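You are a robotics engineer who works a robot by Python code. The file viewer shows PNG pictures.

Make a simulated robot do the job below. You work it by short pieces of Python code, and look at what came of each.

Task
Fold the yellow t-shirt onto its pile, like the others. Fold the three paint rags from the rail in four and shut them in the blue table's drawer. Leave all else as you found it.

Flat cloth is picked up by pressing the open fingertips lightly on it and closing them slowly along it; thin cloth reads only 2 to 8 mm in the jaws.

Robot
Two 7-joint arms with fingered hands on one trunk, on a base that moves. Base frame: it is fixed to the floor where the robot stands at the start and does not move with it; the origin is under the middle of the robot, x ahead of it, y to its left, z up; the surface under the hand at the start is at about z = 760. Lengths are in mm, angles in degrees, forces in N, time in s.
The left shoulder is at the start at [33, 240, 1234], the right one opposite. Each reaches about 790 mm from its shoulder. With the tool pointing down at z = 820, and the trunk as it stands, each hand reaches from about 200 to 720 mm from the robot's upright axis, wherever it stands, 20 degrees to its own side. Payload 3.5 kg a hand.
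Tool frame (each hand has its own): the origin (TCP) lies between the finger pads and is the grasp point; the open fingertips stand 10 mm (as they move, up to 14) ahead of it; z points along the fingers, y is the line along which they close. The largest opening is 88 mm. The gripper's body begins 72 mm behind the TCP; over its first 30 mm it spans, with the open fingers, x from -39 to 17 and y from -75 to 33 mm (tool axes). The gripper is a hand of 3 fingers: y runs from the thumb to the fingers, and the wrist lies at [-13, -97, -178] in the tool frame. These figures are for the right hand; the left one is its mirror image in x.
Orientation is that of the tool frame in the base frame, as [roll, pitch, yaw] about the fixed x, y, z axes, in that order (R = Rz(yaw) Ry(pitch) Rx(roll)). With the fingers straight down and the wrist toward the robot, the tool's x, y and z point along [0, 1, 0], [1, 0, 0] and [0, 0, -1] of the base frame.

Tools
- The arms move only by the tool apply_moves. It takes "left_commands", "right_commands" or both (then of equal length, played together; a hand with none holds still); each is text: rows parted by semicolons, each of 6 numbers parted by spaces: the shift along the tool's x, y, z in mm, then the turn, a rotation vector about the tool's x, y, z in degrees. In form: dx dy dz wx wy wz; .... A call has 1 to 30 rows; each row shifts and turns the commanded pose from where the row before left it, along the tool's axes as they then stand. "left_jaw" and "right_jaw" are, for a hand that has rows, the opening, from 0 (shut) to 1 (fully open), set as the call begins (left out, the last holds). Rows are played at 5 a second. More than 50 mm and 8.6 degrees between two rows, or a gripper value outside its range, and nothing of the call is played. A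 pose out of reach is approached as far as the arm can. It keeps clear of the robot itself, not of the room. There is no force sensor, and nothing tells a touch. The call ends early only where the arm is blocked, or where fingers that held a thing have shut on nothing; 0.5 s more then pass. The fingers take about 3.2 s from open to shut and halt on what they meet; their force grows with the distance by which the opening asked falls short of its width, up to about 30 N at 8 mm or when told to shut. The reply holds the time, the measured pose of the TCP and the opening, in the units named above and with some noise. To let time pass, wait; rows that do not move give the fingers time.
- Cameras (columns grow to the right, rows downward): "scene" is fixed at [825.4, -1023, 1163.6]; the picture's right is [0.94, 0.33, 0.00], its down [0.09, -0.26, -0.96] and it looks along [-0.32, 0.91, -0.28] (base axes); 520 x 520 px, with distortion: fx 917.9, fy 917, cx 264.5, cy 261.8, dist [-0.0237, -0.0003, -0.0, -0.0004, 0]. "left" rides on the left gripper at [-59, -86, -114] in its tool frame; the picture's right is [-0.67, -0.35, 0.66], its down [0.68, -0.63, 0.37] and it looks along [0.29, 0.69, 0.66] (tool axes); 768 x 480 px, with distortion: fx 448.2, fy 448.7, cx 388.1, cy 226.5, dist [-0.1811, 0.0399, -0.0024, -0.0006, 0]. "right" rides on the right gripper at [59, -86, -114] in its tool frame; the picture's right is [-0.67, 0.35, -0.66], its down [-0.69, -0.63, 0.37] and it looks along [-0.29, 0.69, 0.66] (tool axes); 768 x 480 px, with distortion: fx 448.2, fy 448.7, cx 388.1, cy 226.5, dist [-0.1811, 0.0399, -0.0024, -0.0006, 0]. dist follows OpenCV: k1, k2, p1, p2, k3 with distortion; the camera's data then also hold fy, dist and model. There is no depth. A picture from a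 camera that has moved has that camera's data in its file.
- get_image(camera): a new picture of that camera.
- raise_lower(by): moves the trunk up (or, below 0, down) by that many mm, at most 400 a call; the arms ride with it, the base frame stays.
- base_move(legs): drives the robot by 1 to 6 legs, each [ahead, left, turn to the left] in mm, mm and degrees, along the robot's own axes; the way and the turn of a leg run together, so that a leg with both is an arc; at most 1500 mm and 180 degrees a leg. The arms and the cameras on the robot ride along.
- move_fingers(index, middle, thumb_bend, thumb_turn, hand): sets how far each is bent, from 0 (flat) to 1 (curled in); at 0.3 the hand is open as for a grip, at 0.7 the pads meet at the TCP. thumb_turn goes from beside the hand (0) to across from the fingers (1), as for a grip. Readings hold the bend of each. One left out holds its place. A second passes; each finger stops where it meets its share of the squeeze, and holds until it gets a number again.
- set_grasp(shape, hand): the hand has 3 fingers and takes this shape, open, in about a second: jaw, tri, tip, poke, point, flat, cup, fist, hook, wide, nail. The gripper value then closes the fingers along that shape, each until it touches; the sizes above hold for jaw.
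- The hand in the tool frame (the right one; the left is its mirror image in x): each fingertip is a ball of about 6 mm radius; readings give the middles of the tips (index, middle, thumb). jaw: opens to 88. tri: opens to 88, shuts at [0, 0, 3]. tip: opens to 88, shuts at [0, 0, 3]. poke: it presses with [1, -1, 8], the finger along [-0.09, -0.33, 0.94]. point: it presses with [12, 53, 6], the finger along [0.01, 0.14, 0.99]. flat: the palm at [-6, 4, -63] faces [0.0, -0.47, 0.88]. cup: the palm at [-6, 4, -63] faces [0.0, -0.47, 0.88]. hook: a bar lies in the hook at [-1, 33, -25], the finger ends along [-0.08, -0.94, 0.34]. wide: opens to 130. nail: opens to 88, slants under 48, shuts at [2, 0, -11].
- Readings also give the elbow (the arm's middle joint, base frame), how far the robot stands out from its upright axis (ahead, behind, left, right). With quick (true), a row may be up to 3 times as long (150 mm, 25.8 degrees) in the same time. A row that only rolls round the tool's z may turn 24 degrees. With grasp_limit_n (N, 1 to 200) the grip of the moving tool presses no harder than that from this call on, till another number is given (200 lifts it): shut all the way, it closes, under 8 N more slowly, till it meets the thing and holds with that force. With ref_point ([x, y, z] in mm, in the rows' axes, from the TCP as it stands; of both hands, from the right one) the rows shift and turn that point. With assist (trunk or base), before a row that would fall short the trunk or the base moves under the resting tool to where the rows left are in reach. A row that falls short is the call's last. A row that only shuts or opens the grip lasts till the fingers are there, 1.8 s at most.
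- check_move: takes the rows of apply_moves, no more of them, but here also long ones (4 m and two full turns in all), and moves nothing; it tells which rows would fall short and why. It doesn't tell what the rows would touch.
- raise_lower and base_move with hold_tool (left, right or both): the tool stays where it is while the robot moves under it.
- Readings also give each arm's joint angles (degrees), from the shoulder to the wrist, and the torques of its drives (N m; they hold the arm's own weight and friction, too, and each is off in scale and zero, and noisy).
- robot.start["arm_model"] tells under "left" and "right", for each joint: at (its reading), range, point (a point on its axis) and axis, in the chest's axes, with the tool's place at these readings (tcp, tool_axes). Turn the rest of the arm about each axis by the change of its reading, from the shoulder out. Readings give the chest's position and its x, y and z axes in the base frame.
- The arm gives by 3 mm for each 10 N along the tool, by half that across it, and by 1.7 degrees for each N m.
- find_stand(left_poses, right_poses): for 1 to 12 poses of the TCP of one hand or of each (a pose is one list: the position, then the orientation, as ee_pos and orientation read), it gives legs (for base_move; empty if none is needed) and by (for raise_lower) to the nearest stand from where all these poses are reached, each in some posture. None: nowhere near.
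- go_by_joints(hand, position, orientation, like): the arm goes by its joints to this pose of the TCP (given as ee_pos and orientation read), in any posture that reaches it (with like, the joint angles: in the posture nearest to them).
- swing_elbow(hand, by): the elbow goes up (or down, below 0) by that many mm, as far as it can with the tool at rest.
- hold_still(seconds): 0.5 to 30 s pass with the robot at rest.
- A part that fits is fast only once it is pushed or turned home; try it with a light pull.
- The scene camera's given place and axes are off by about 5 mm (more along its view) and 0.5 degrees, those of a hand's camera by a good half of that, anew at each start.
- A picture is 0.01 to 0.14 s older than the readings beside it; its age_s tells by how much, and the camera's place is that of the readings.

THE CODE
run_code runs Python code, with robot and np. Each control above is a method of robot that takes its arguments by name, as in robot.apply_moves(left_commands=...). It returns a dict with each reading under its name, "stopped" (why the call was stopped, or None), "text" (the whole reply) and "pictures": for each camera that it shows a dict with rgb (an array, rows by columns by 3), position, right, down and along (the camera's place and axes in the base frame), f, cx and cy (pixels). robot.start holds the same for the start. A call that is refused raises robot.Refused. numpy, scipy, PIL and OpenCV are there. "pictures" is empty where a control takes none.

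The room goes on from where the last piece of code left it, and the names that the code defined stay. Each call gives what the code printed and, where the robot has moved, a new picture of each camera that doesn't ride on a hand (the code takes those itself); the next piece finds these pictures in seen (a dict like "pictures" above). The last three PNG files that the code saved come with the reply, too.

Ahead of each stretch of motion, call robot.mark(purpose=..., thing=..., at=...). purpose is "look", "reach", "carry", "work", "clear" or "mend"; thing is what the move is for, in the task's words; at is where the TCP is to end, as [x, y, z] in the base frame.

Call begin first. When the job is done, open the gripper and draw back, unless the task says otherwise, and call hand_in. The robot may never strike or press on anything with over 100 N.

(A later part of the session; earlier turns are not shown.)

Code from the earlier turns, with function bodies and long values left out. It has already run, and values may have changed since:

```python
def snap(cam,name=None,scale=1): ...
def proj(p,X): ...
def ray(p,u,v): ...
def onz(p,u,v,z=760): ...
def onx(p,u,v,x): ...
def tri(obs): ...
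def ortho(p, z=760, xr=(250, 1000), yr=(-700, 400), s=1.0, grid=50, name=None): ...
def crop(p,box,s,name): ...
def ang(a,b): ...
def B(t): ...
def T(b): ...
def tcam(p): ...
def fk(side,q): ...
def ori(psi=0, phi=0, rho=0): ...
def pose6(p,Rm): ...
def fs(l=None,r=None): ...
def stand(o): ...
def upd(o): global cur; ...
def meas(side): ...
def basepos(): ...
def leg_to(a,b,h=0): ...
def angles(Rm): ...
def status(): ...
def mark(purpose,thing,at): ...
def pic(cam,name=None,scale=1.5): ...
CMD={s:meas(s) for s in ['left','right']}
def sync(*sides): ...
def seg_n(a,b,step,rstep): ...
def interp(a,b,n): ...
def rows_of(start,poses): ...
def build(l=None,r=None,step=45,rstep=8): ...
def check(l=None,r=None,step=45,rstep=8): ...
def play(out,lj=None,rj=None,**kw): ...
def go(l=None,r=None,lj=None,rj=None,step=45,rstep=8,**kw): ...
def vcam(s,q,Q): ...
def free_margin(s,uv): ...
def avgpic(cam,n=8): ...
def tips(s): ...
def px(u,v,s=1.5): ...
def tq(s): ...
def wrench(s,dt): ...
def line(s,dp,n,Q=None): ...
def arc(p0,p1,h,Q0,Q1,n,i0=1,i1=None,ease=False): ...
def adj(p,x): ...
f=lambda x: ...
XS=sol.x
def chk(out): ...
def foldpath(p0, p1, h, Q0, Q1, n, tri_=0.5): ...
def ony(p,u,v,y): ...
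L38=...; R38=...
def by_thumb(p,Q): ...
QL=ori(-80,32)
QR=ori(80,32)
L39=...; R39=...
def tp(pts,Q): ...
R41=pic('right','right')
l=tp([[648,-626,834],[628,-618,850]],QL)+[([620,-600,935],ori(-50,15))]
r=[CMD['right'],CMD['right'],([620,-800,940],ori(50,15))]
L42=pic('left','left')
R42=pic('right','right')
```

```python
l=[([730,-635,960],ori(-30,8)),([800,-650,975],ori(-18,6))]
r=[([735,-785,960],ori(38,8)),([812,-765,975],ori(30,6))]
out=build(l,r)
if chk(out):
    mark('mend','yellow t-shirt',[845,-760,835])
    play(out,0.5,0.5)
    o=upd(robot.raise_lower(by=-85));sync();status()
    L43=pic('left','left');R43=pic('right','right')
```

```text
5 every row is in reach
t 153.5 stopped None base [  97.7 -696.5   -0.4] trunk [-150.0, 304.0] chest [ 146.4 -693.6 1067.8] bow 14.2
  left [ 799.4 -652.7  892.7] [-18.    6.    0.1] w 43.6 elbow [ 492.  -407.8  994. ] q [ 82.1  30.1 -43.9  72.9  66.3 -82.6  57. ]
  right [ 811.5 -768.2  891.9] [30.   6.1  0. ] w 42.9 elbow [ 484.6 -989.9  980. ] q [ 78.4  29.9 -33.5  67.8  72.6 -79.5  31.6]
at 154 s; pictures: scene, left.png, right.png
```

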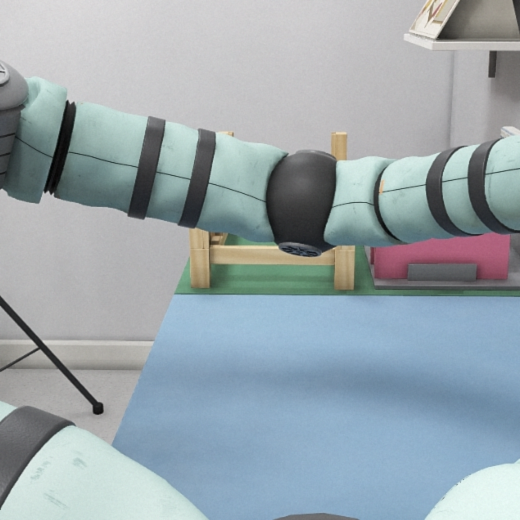

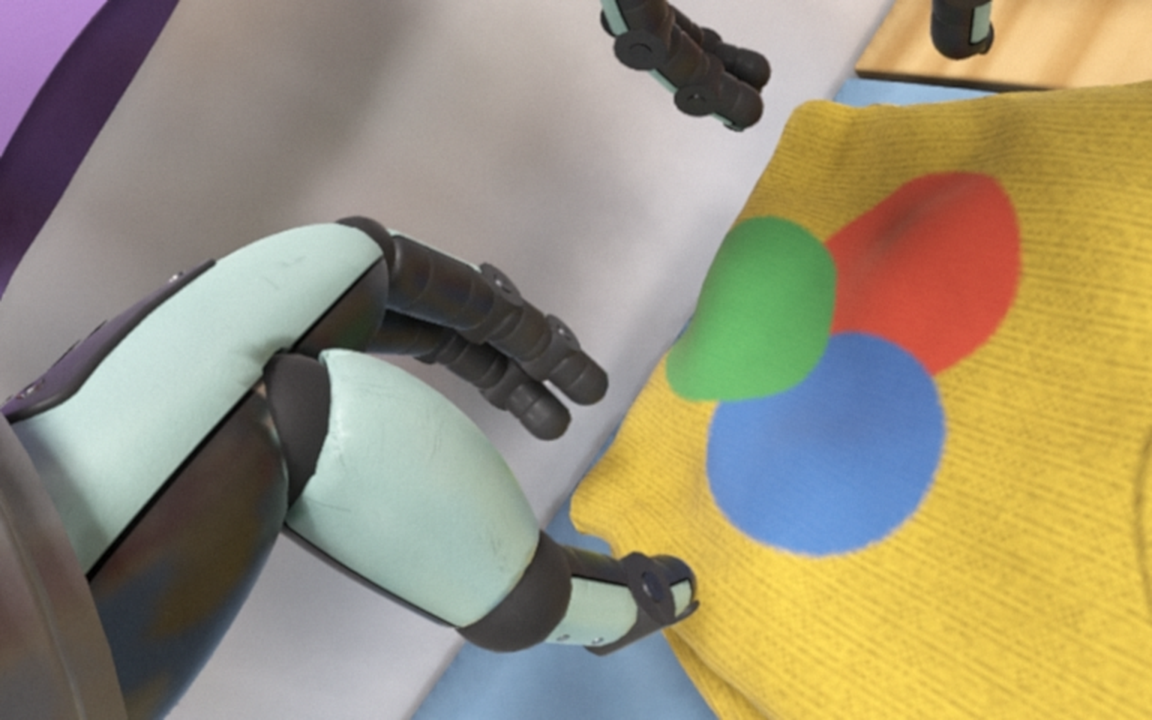

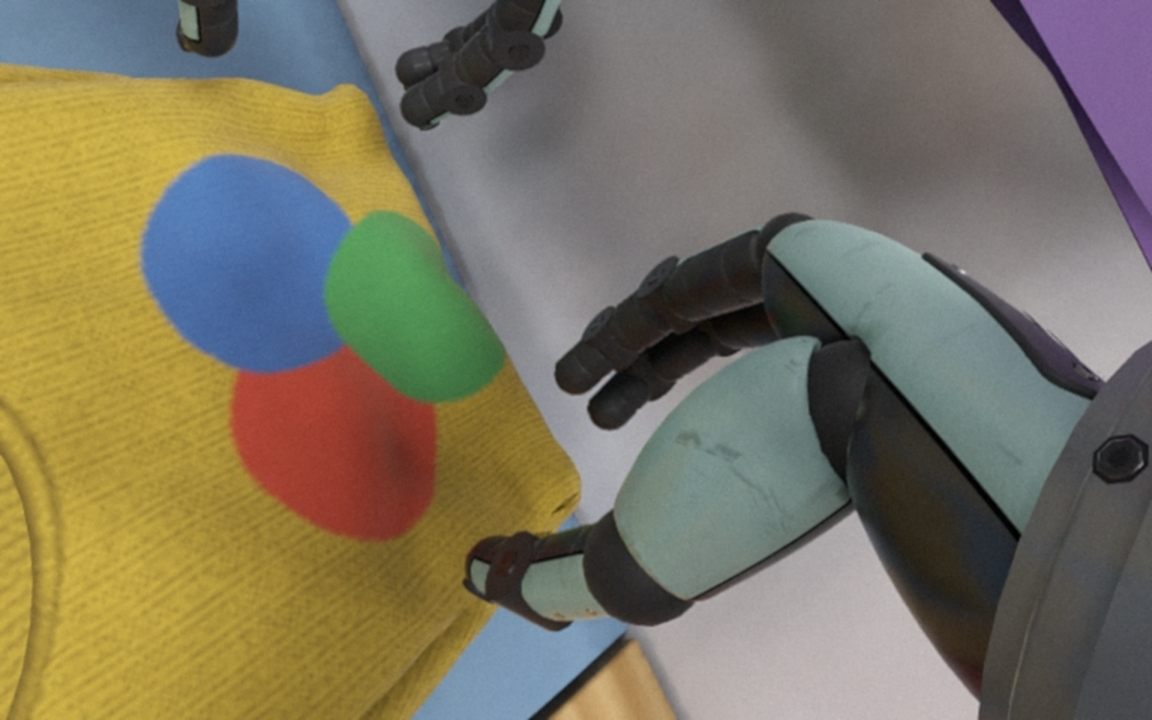

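```python
for n,a,b in [('farL',(571,510),(358,87)),('farR',(803,102),(579,490)),('gb',(717,402),(352,222)),('gr',(826,242),(436,402)),('gbr',(833,334),(343,345)),('br',(934,375),(240,372))]:
    print(n,tri([(L43,*px(*a)),(R43,*px(*b))]))
```

```text
farL (array([ 851.8, -620.6,  843.9]), [1.2172461945862838, 1.2172461945865491])
farR (array([ 862. , -779.7,  848. ]), [0.8414226378084151, 0.8414226378087529])
gb (array([ 823.6, -677.4,  846. ]), [1.2585520004179422, 1.2585520004180504])
gr (array([ 828.8, -736.8,  839.8]), [2.338863475541992, 2.338863475542126])
gbr (array([ 809.6, -712.1,  836.5]), [1.6682325851203286, 1.6682325851201874])
br (array([ 776.6, -713.5,  836.4]), [2.2400643081149605, 2.24006430811464])
at 154 s; pictures: none, as the robot has not moved
```

```python
QL=ori(-18,-1);QR=ori(28,-1)
gL=np.array([836,-650,835.]);gR=np.array([843,-759,835.])
out=build([(gL+[0,0,35],QL),(gL,QL)],[(gR+[0,0,35],QR),(gR,QR)],step=[25,10])
if chk(out):
    mark('mend','yellow t-shirt',gR)
    play(out);status()
    for s in CMD: print(s,meas(s)[0]-CMD[s][0],tips(s))
    L44=pic('left','c1');R44=pic('right','c2')
```

```text
6 every row is in reach
t 155.4 stopped None base [  97.6 -696.4   -0.4] trunk [-150.0, 304.0] chest [ 143.3 -693.6 1068.4] bow 14.0
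  left [ 836.5 -649.6  838.5] [-18.1  -1.3  -0.3] w 43.9 elbow [ 498.9 -469.6 1005. ] q [ 87.5  19.6 -44.1  42.4  68.9 -72.5  38.1]
  right [ 843.1 -758.   837.6] [27.9 -1.3  0.1] w 42.9 elbow [ 498.  -916.5 1006. ] q [ 87.3  18.4 -35.2  35.7  71.8 -71.4  17.3]
left [0.5 0.4 3.5] [[ 861.9 -662.9  833.8]
 [ 864.8 -650.4  835.3]
 [ 810.5 -640.4  836.8]]
right [0.1 1.  2.6] [[ 865.7 -740.3  833.4]
 [ 872.3 -752.5  832.8]
 [ 819.4 -770.8  836.4]]
at 158 s; pictures: scene, c1.png, c2.png
```

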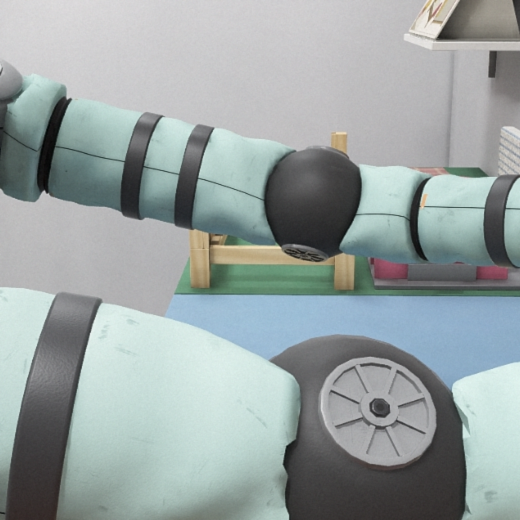

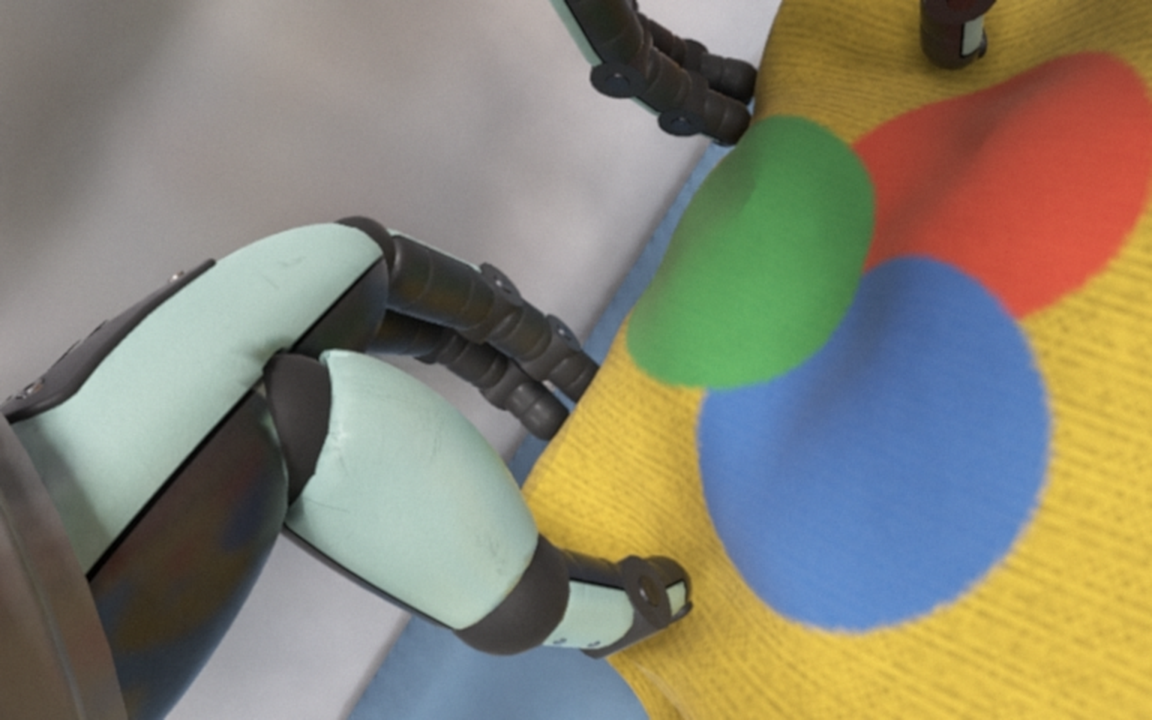

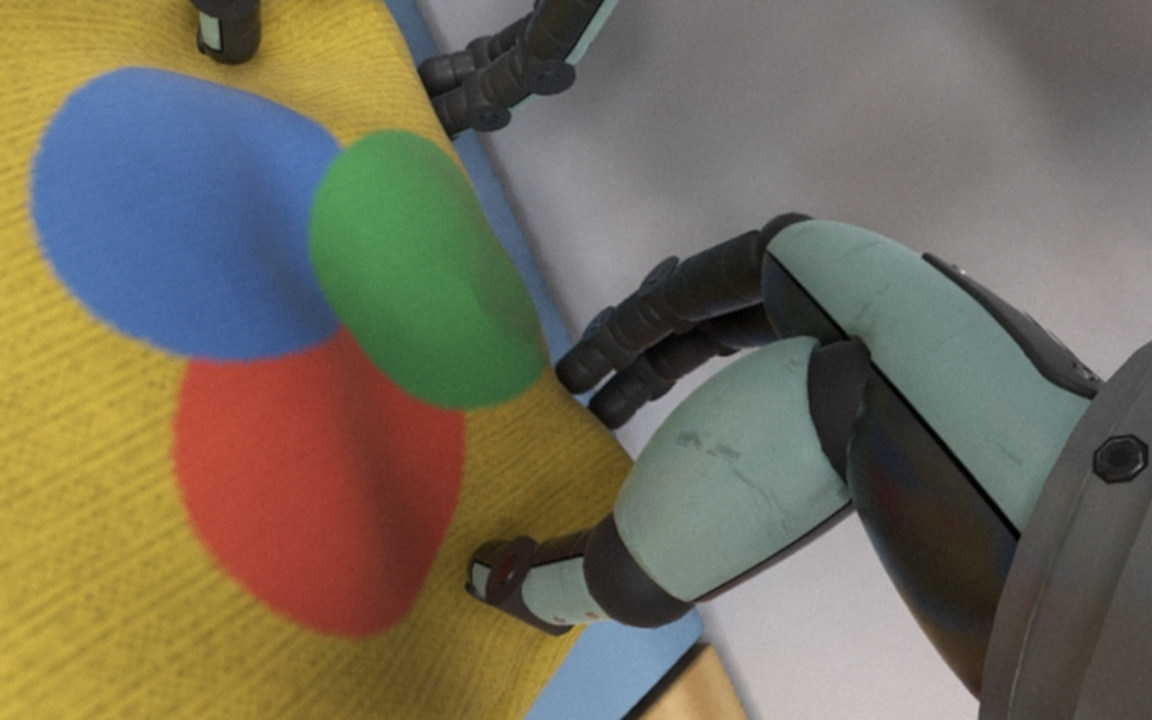

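```python
out={'left':line('left',[-3,1,-3],1),'right':line('right',[-3,-1,-3],1)}
out['left']+=interp(out['left'][-1],(out['left'][-1][0]+[-13,4,0],QL),5);out['right']+=interp(out['right'][-1],(out['right'][-1][0]+[-12,-6,0],QR),5)
for s in out: out[s]+= [out[s][-1]]*3
play(out,0,0);status()
pl,pr=CMD['left'][0],CMD['right'][0]
l=[(pl+[-8,0,25],QL),(pl+[-45,0,75],ori(-19,1))];r=[(pr+[-8,0,25],QR),(pr+[-46,0,75],ori(27,1))]
go(l,r,step=[12,25]);status()
L45=pic('left','left');R45=pic('right','right')
```

```text
t 160.2 stopped None base [  97.7 -696.5   -0.4] trunk [-150.0, 304.0] chest [ 143.7 -693.7 1067.8] bow 14.1
  left [ 822.1 -645.6  837. ] [-18.1  -0.7  -0.1] w 4.6 elbow [ 495.9 -445.6  991. ] q [ 83.9  23.2 -44.4  52.7  68.  -75.9  44. ]
  right [ 829.3 -763.8  836.5] [27.9 -0.9  0.1] w 5.9 elbow [ 492.8 -943.2  986. ] q [ 82.7  22.1 -35.4  47.3  71.3 -75.2  23.6]
t 162.4 stopped None base [  97.6 -696.5   -0.4] trunk [-150.0, 304.0] chest [ 146.4 -693.5 1067.7] bow 14.2
  left [ 776.4 -644.   905. ] [-18.9   1.    0.2] w 0.0 elbow [ 492.8 -398.6 1003. ] q [ 83.2  32.3 -43.4  76.4  74.6 -91.3  59.7]
  right [ 782.5 -764.8  905.7] [26.8  0.9 -0.1] w 4.3 elbow [ 485.2 -991.1  985. ] q [ 79.4  30.5 -33.8  73.8  75.9 -92.1  44.1]
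at 163 s; pictures: scene, left.png, right.png
```

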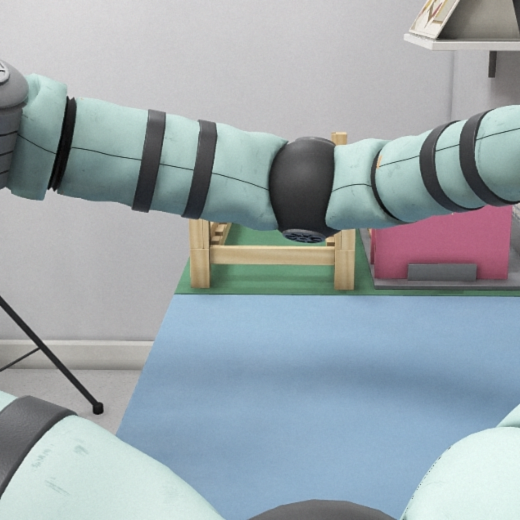

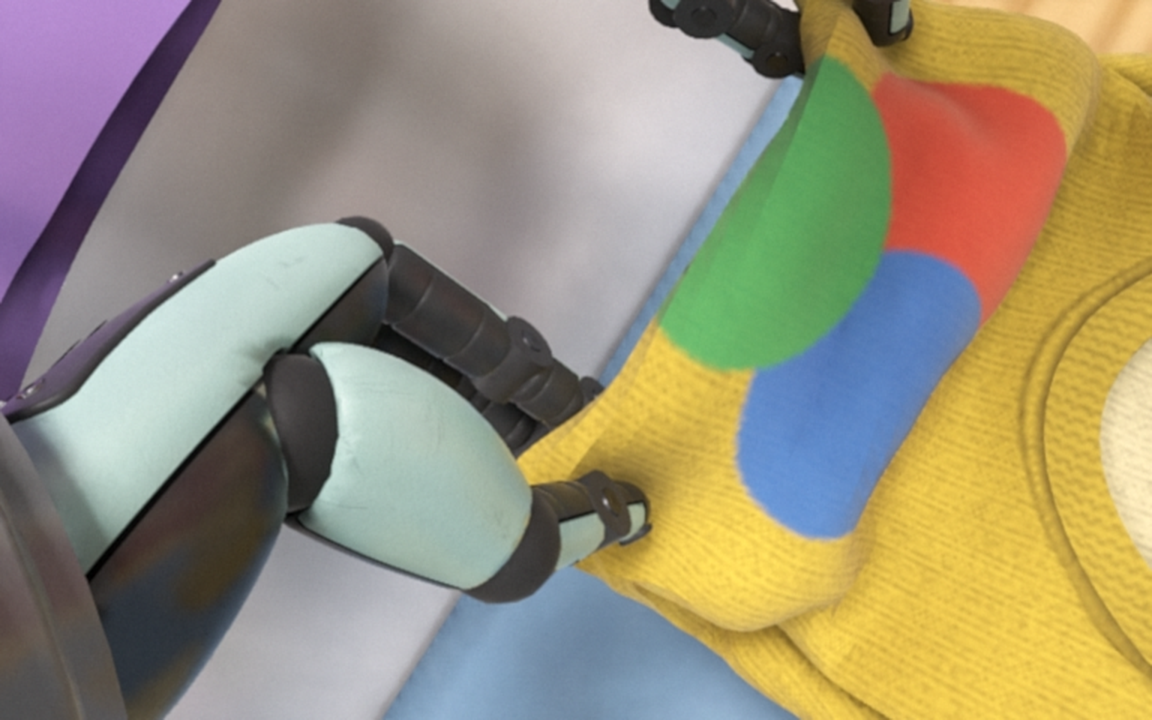

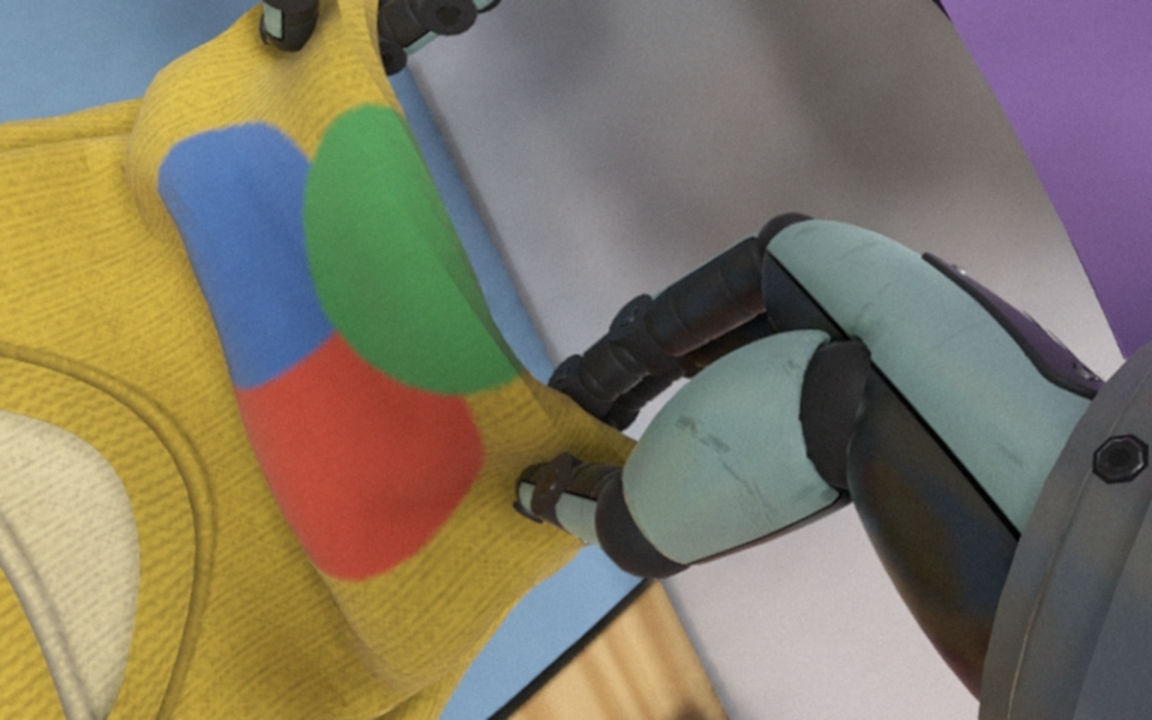

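```python
status()
QL=ori(-23,2);QR=ori(25,2)
l=[([752,-645,940],ori(-21,2)),([728,-645,975],QL)];r=[([755,-764,940],ori(26,2)),([728,-764,975],QR)]
out=build(l,r,step=20)
if chk(out):
    mark('mend','yellow t-shirt',[728,-764,1060])
    if play(out):
        o=upd(robot.raise_lower(by=85));sync();print([k for k in o if 'hand' in k])
    status()
L46=pic('left','left');R46=pic('right','right')
```

```text
t 162.4 stopped None base [  97.6 -696.5   -0.4] trunk [-150.0, 304.0] chest [ 146.4 -693.5 1067.7] bow 14.2
  left [ 776.4 -644.   905. ] [-18.9   1.    0.2] w 0.0 elbow [ 492.8 -398.6 1003. ] q [ 83.2  32.3 -43.4  76.4  74.6 -91.3  59.7]
  right [ 782.5 -764.8  905.7] [26.8  0.9 -0.1] w 4.3 elbow [ 485.2 -991.1  985. ] q [ 79.4  30.5 -33.8  73.8  75.9 -92.1  44.1]
6 every row is in reach
[]
t 166.7 stopped None base [  97.6 -696.5   -0.4] trunk [-235.0, 219.0] chest [ 112.  -693.5 1159.4] bow 7.6
  left [ 729.7 -645.  1056. ] [-23.1   2.    0.2] w 0.0 elbow [ 460.8 -383.4 1142. ] q [ 83.6  35.6 -47.2  79.4  84.2 -91.6  59.1]
  right [ 730.1 -763.5 1056.3] [25.1  1.9  0. ] w 4.3 elbow [  454.4 -1016.1  1134. ] q [ 81.3  37.  -43.9  79.9  85.5 -91.9  54.1]
at 169 s; pictures: scene, left.png, right.png
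```

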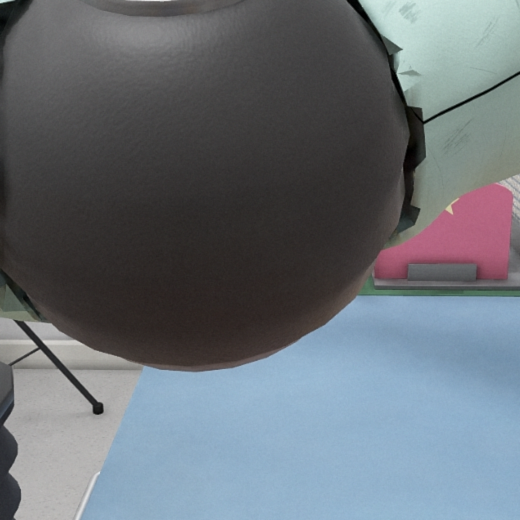

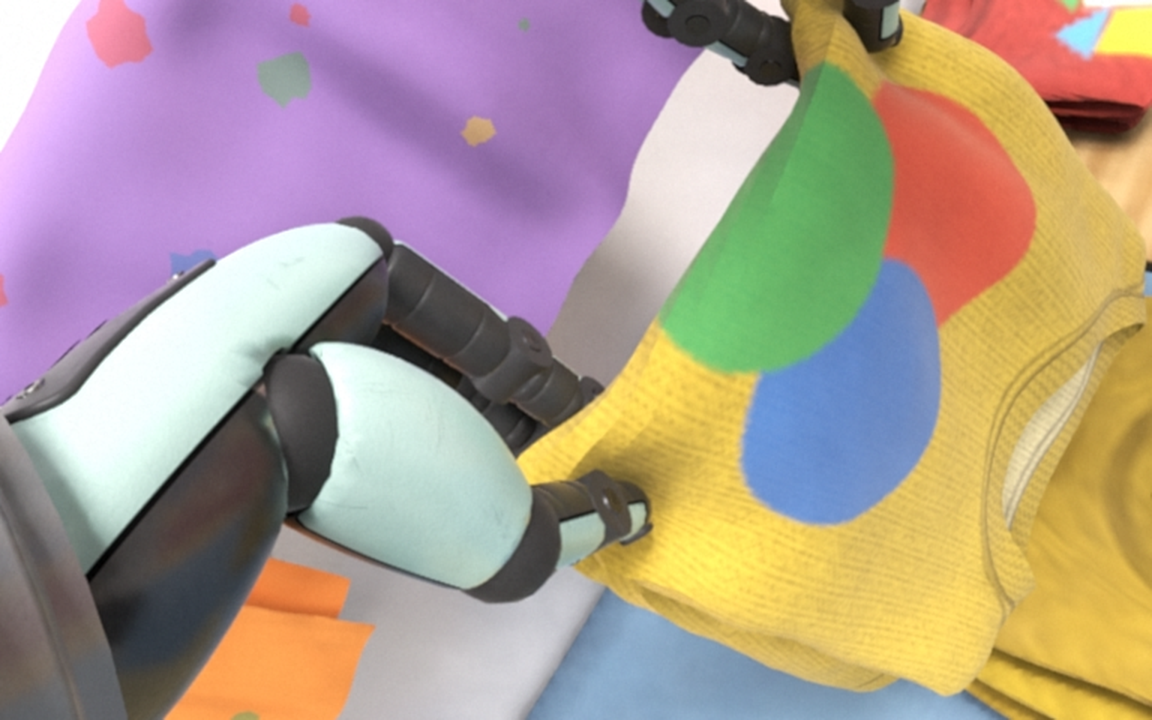

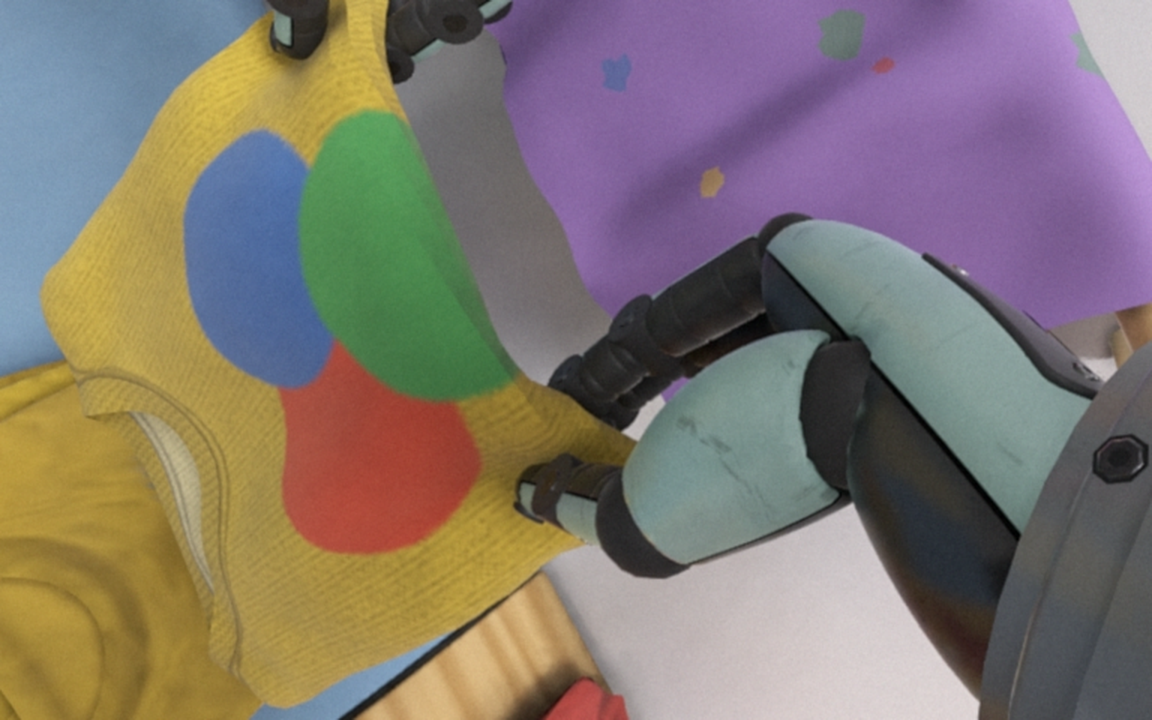

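```python
mark('mend','yellow t-shirt',[598,-510,792])
o=upd(robot.base_move(legs=[leg_to(79,-445,0)]));sync();status()
bc=(CMD['left'][0][1]+CMD['right'][0][1])/2;print(bc)
bc=-450
W=[(755,1020,2),(770,985,3),(760,958,4),(730,925,6),(680,870,10),(625,815,14),(598,792,16)]
l=[([a,bc+59,z],ori(-24,f)) for a,z,f in W];r=[([a,bc-59,z],ori(24,f)) for a,z,f in W]
out=build(l,r,step=[22,18,14,18,24,24,14])
if chk(out):
    play(out);status()
L47=pic('left','left');R47=pic('right','right')
```

```text
t 172.3 stopped None base [  81.6 -438.7    0.3] trunk [-236.0, 219.0] chest [  92.6 -439.3 1159.4] bow 7.5
  left [ 709.4 -384.8 1057.8] [-22.6   2.2   0.2] w 0.0 elbow [ 439.  -127.3 1143. ] q [ 83.6  35.9 -47.2  79.7  84.3 -91.7  59.3]
  right [ 710.5 -503.2 1058.1] [25.6  1.8 -0.1] w 4.3 elbow [ 438.6 -760.8 1135. ] q [ 81.4  37.  -44.   80.1  85.7 -92.1  54.4]
-444.0021399060902
23 every row is in reach
t 179.0 stopped None base [  81.6 -438.9    0.3] trunk [-236.0, 219.0] chest [  90.9 -441.1 1159.3] bow 7.5
  left [ 596.8 -392.3  791.7] [-24.1  15.9   0.2] w 0.0 elbow [320.1 -78.7 949. ] q [ 40.7  33.5 -54.5 101.9  23.9 -62.   68. ]
  right [ 597.3 -509.5  792.2] [23.7 16.   0.4] w 4.0 elbow [ 307.5 -815.3  944. ] q [ 37.1  35.6 -50.4 103.7  25.1 -60.5  64.1]
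at 180 s; pictures: scene, left.png, right.png
```

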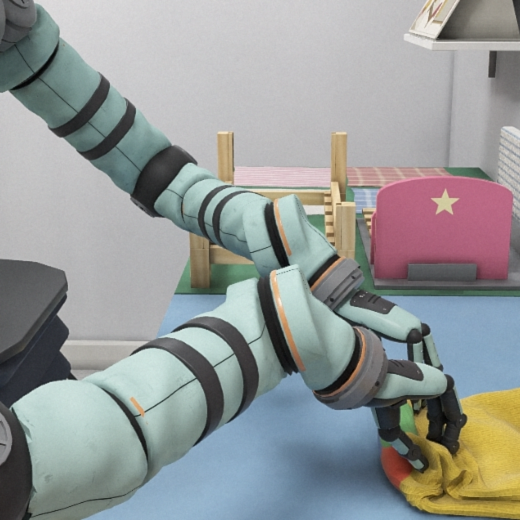

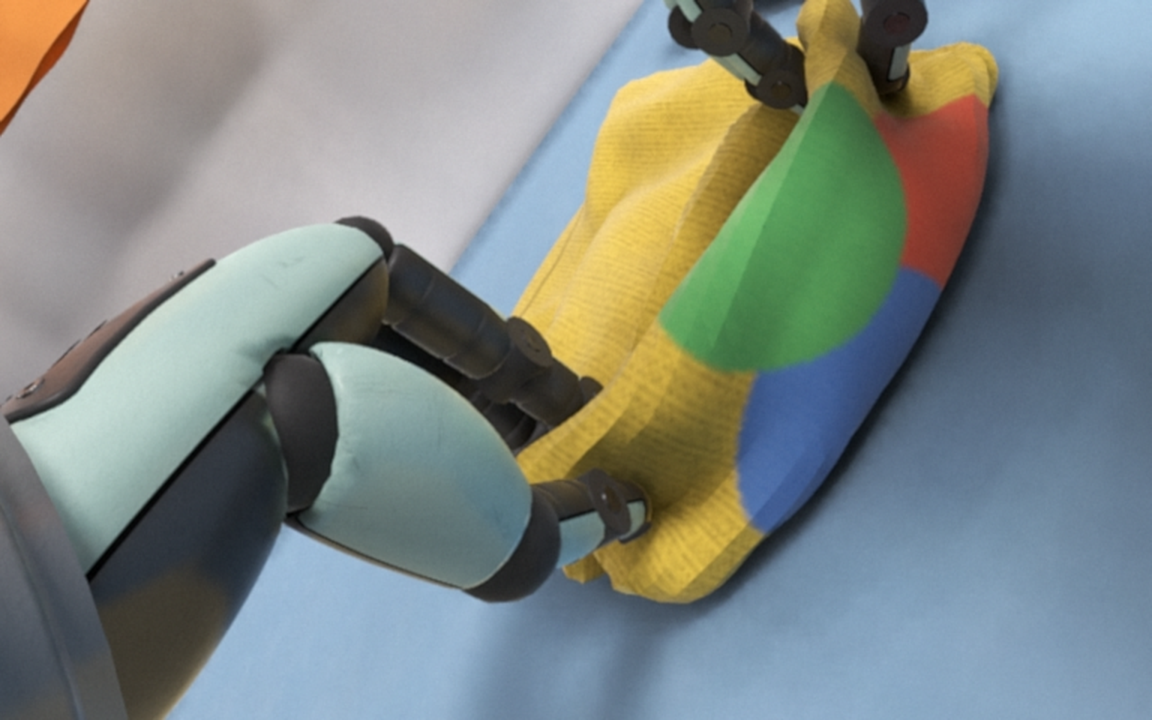

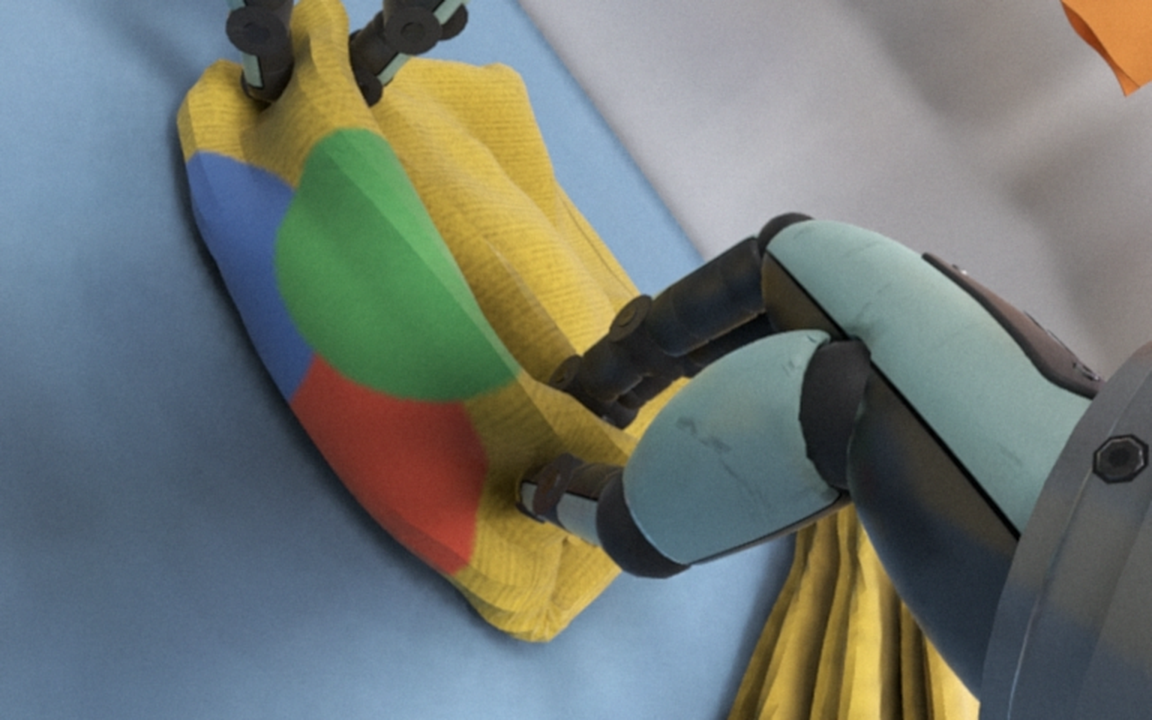

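```python
o1={}
for s,sg in (('left',-1),('right',1)):
    p=CMD[s][0]
    o1[s]=interp(CMD[s],(p+[-18,-5*sg,5],ori(24*sg,12)),6)
    o1[s]+=interp(o1[s][-1],(p+[-20,-5*sg,55],ori(24*sg,9)),2)
    o1[s]+=interp(o1[s][-1],(np.array([690,bc-90*sg,880.]),ori(28*sg,4)),4)
if chk(o1):
    mark('mend','yellow t-shirt',[690,bc-90,880])
    play(o1,0.35,0.35);status()
L48=pic('left','left');R48=pic('right','right')
ortho(R48,z=780,xr=(520,840),yr=(-610,-300),s=3,grid=50,name='c1')
```

```text
12 every row is in reach
t 183.3 stopped None base [  81.6 -438.9    0.3] trunk [-236.0, 219.0] chest [  92.3 -441.1 1159.2] bow 7.5
  left [ 689.4 -361.8  879.4] [-27.7   4.    0.1] w 32.7 elbow [ 396.3  -93.  1035. ] q [ 61.4  35.9 -49.5  84.7  63.9 -69.2  46.7]
  right [ 690.3 -539.4  878.9] [27.9  4.   0.1] w 31.4 elbow [ 388.8 -799.8 1027. ] q [ 58.4  37.8 -45.7  86.   64.9 -69.9  43.4]
at 183 s; pictures: scene, left.png, right.png, c1.png
```

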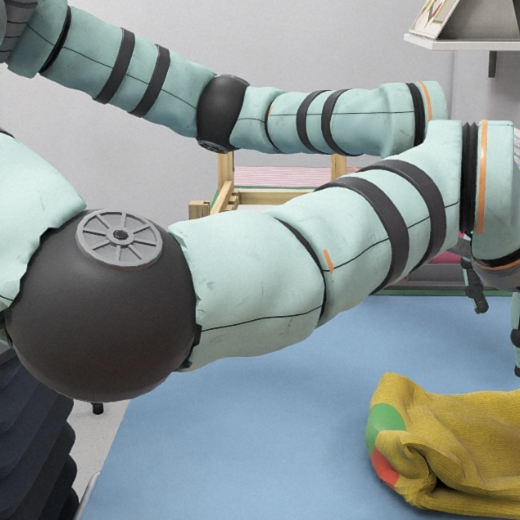

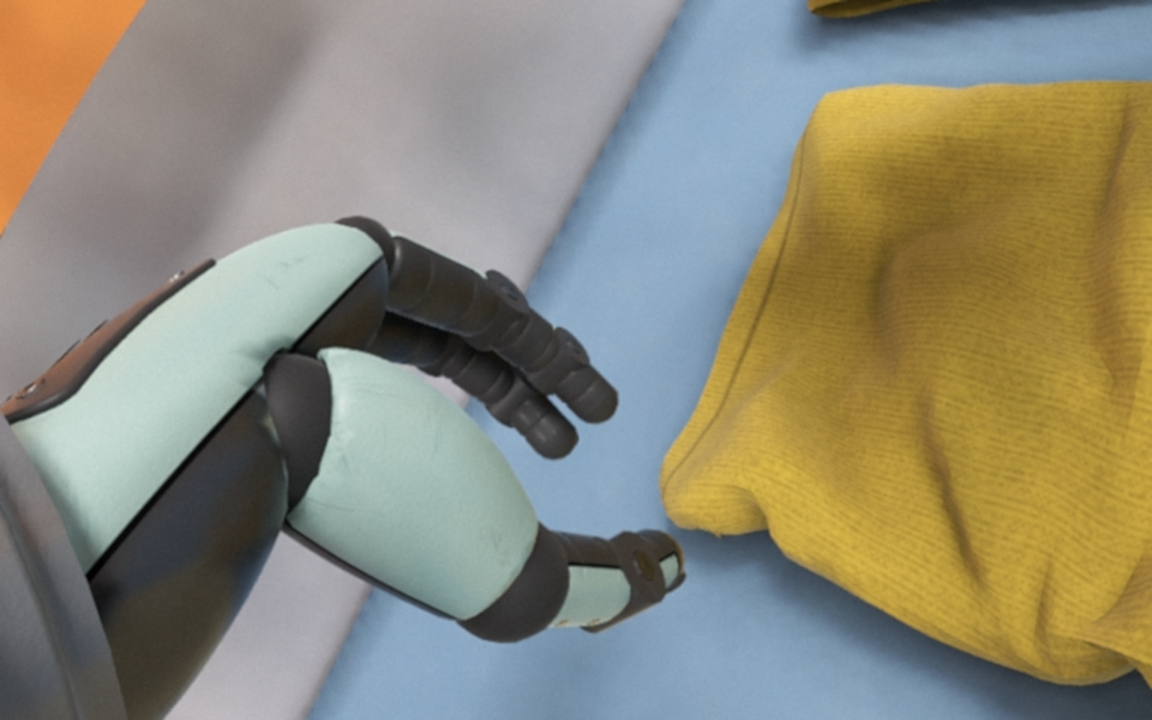

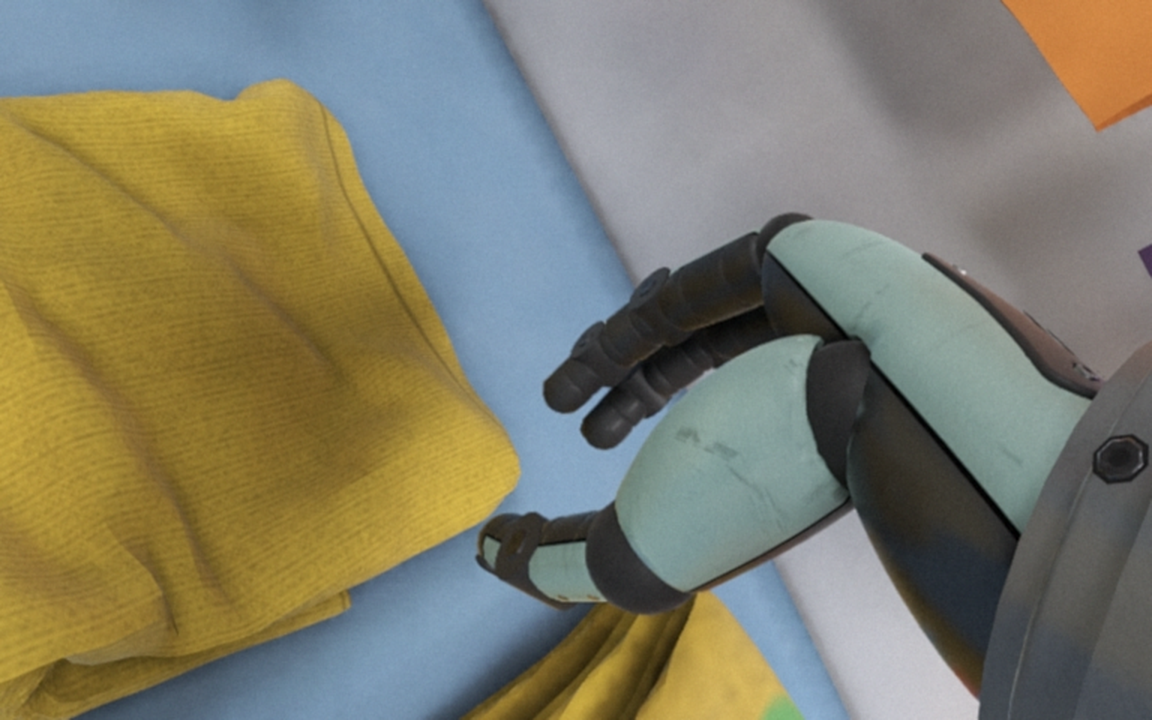

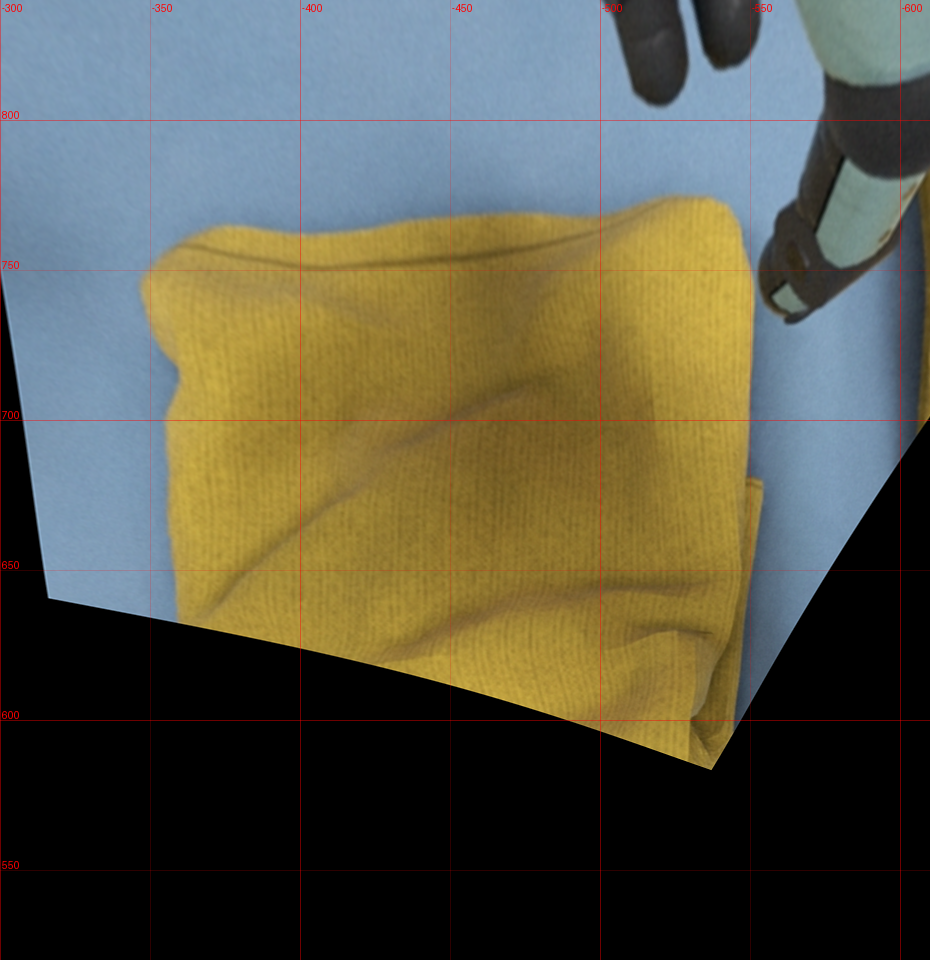

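```python
for n,a,b in [('L corner',(660,478),(345,130)),('L bulge',(685,528),(283,79)),('R corner',(823,95),(521,470))]:
    print(n,tri([(L48,*px(*a)),(R48,*px(*b))]))
print('hem mid',onz(L48,*px(745,280),764),onz(R48,*px(432,300),764),'shR',onz(R48,*px(350,609),766))
QL=ori(-20,1);QR=ori(20,1)
gL=np.array([757,-380,770.]);gR=np.array([760,-520,770.])
out=build([(gL+[0,0,45],QL),(gL,QL)],[(gR+[0,0,45],QR),(gR,QR)],step=[30,10])
if chk(out):
    mark('mend','yellow t-shirt',gR)
    play(out,0.55,0.55);status()
    for s in CMD: print(s,meas(s)[0]-CMD[s][0],tips(s))
    L49=pic('left','left');R49=pic('right','right')
```

```text
L corner (array([ 783. , -357.8,  756.6]), [2.305571542340903, 2.3055715423412346])
L bulge (array([ 742.7, -346.6,  777.7]), [3.0263903331022646, 3.026390333102334])
R corner (array([ 766.1, -541.2,  785.1]), [1.3908216256900583, 1.3908216256901635])
hem mid [ 779.4 -454.8  764. ] [ 784.2 -455.6  764. ] shR [ 685.8 -556.3  766. ]
9 every row is in reach
t 185.4 stopped None base [  81.6 -438.9    0.3] trunk [-236.0, 219.0] chest [  89.6 -441.2 1159.6] bow 7.4
  left [ 756.6 -381.9  772.9] [-20.1   1.    0.1] w 46.2 elbow [ 415.2 -217.3 1028. ] q [ 68.5  13.2 -51.9  35.1  59.1 -46.9  28. ]
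  right [ 760.1 -519.1  772.5] [20.   1.2  0. ] w 47.9 elbow [ 415.5 -680.3 1022. ] q [ 66.3  16.  -48.6  38.   58.4 -47.9  26.3]
left [-0.4 -1.9  2.9] [[ 782.8 -396.7  770.9]
 [ 787.4 -382.7  770.5]
 [ 727.7 -370.9  770.6]]
right [0.1 0.9 2.5] [[ 786.  -504.3  769.4]
 [ 792.  -517.5  770.4]
 [ 731.4 -529.8  769.1]]
at 185 s; pictures: scene, left.png, right.png
```

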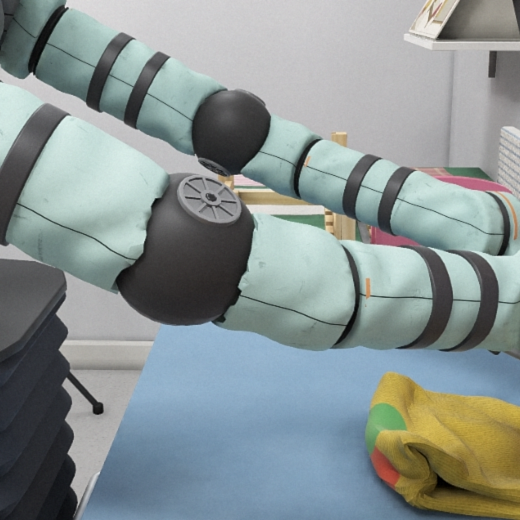

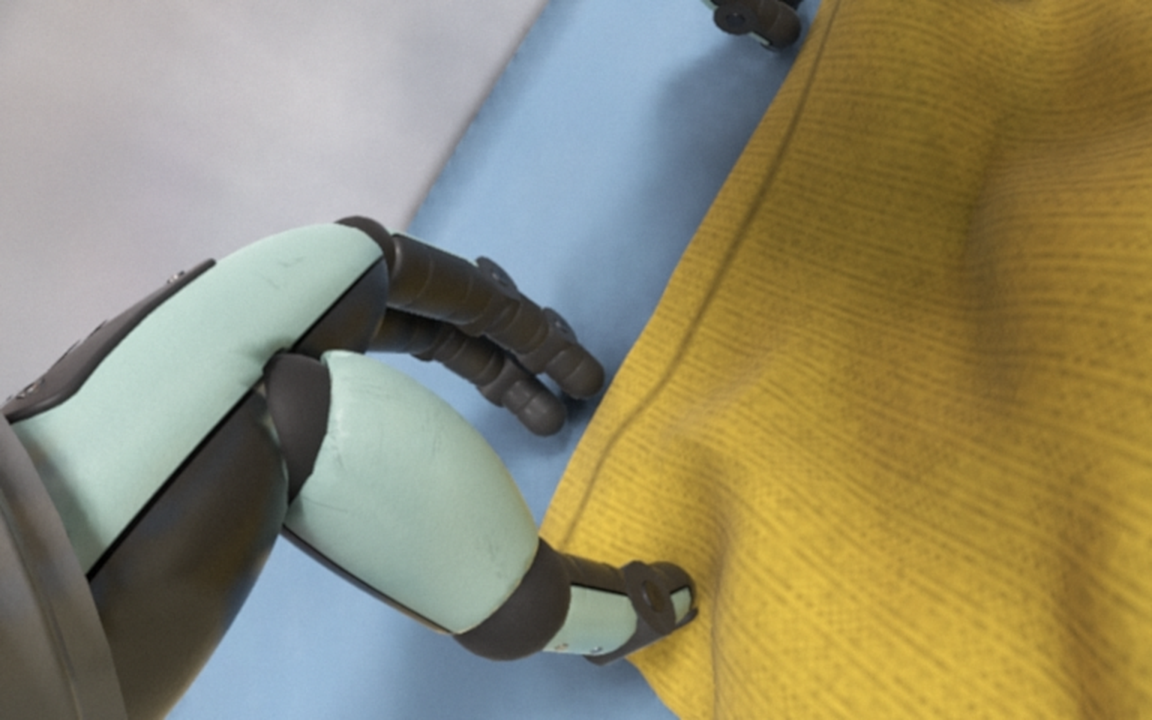

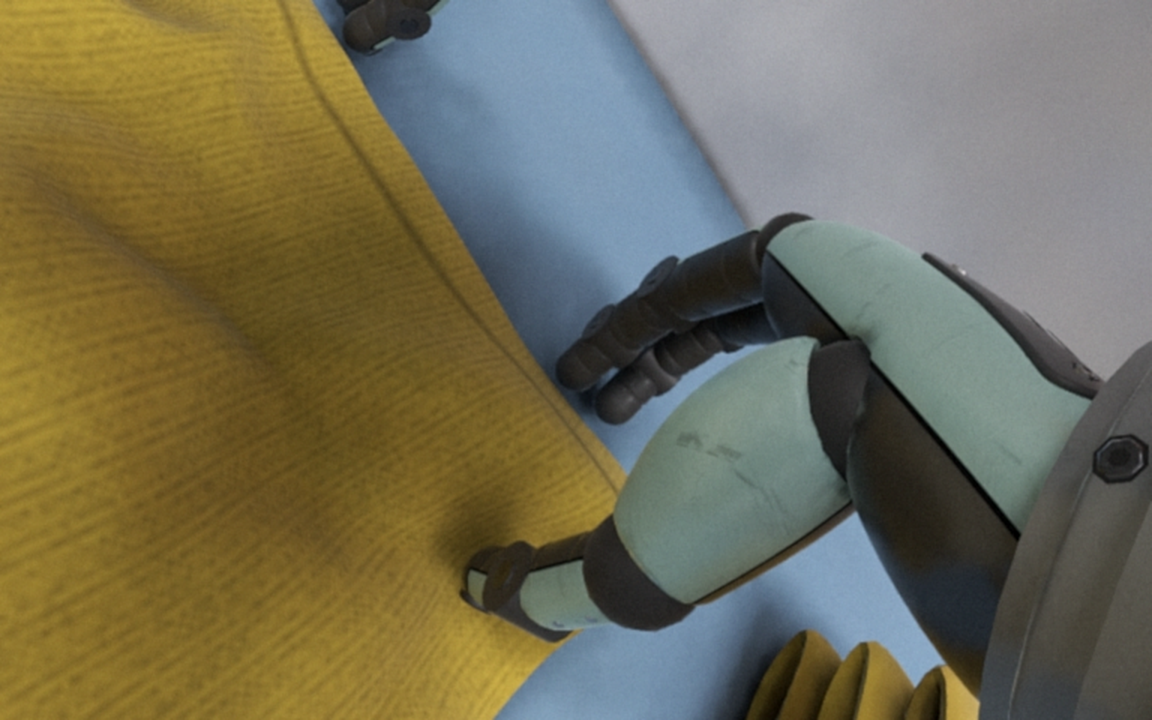

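```python
QL=ori(-20,-2.5);QR=ori(20,-2)
go([(gL+[-4,0,-1.5],QL)],[(gR+[-4,0,-1],QR)])
out={'left':line('left',[-16,4,0],7),'right':line('right',[-16,-4,0],7)}
for s in out: out[s]+= [out[s][-1]]*3
play(out,0,0);status()
bL,bR=CMD['left'][0][1]-2,CMD['right'][0][1]+2
W=[(730,795,-2),(690,850,0),(600,915,2),(520,940,3),(455,935,3)]
l=[([a,bL,z],ori(-21,f)) for a,z,f in W];r=[([a,bR,z],ori(21,f)) for a,z,f in W]
out=build(l,r,step=[14,26,30,30,24])
if chk(out):
    mark('mend','yellow t-shirt',r[-1][0])
    play(out);status()
L50=pic('left','left');R50=pic('right','right');S50=adj(pic('scene'),XS)
```

```text
t 189.1 stopped None base [  81.6 -438.9    0.3] trunk [-236.0, 219.0] chest [  89.1 -441.  1159.3] bow 7.4
  left [ 736.6 -378.1  772.5] [-20.1  -2.5   0.1] w 0.0 elbow [ 412.6 -198.7 1021. ] q [ 66.3  16.1 -51.8  43.3  59.6 -54.8  33.7]
  right [ 740.4 -522.9  772.2] [20.1 -1.8  0. ] w 0.0 elbow [ 409.8 -698.5 1014. ] q [ 63.8  18.9 -48.6  46.3  58.5 -55.1  31.9]
15 every row is in reach
t 192.9 stopped None base [  81.6 -438.9    0.3] trunk [-236.0, 219.0] chest [  90.7 -441.2 1159.1] bow 7.5
  left [ 453.9 -380.4  934.3] [-21.    2.9   0.3] w 0.0 elbow [ 372.1  -56.2 1027. ] q [  56.3   42.6  -55.5  140.3   72.1 -119.6  109.3]
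  right [ 454.4 -521.6  933.4] [20.7  3.1 -0. ] w 0.0 elbow [ 355.8 -845.  1020. ] q [  51.5   46.2  -51.3  142.6   71.1 -117.6  105.4]
at 193 s; pictures: scene, left.png, right.png
```

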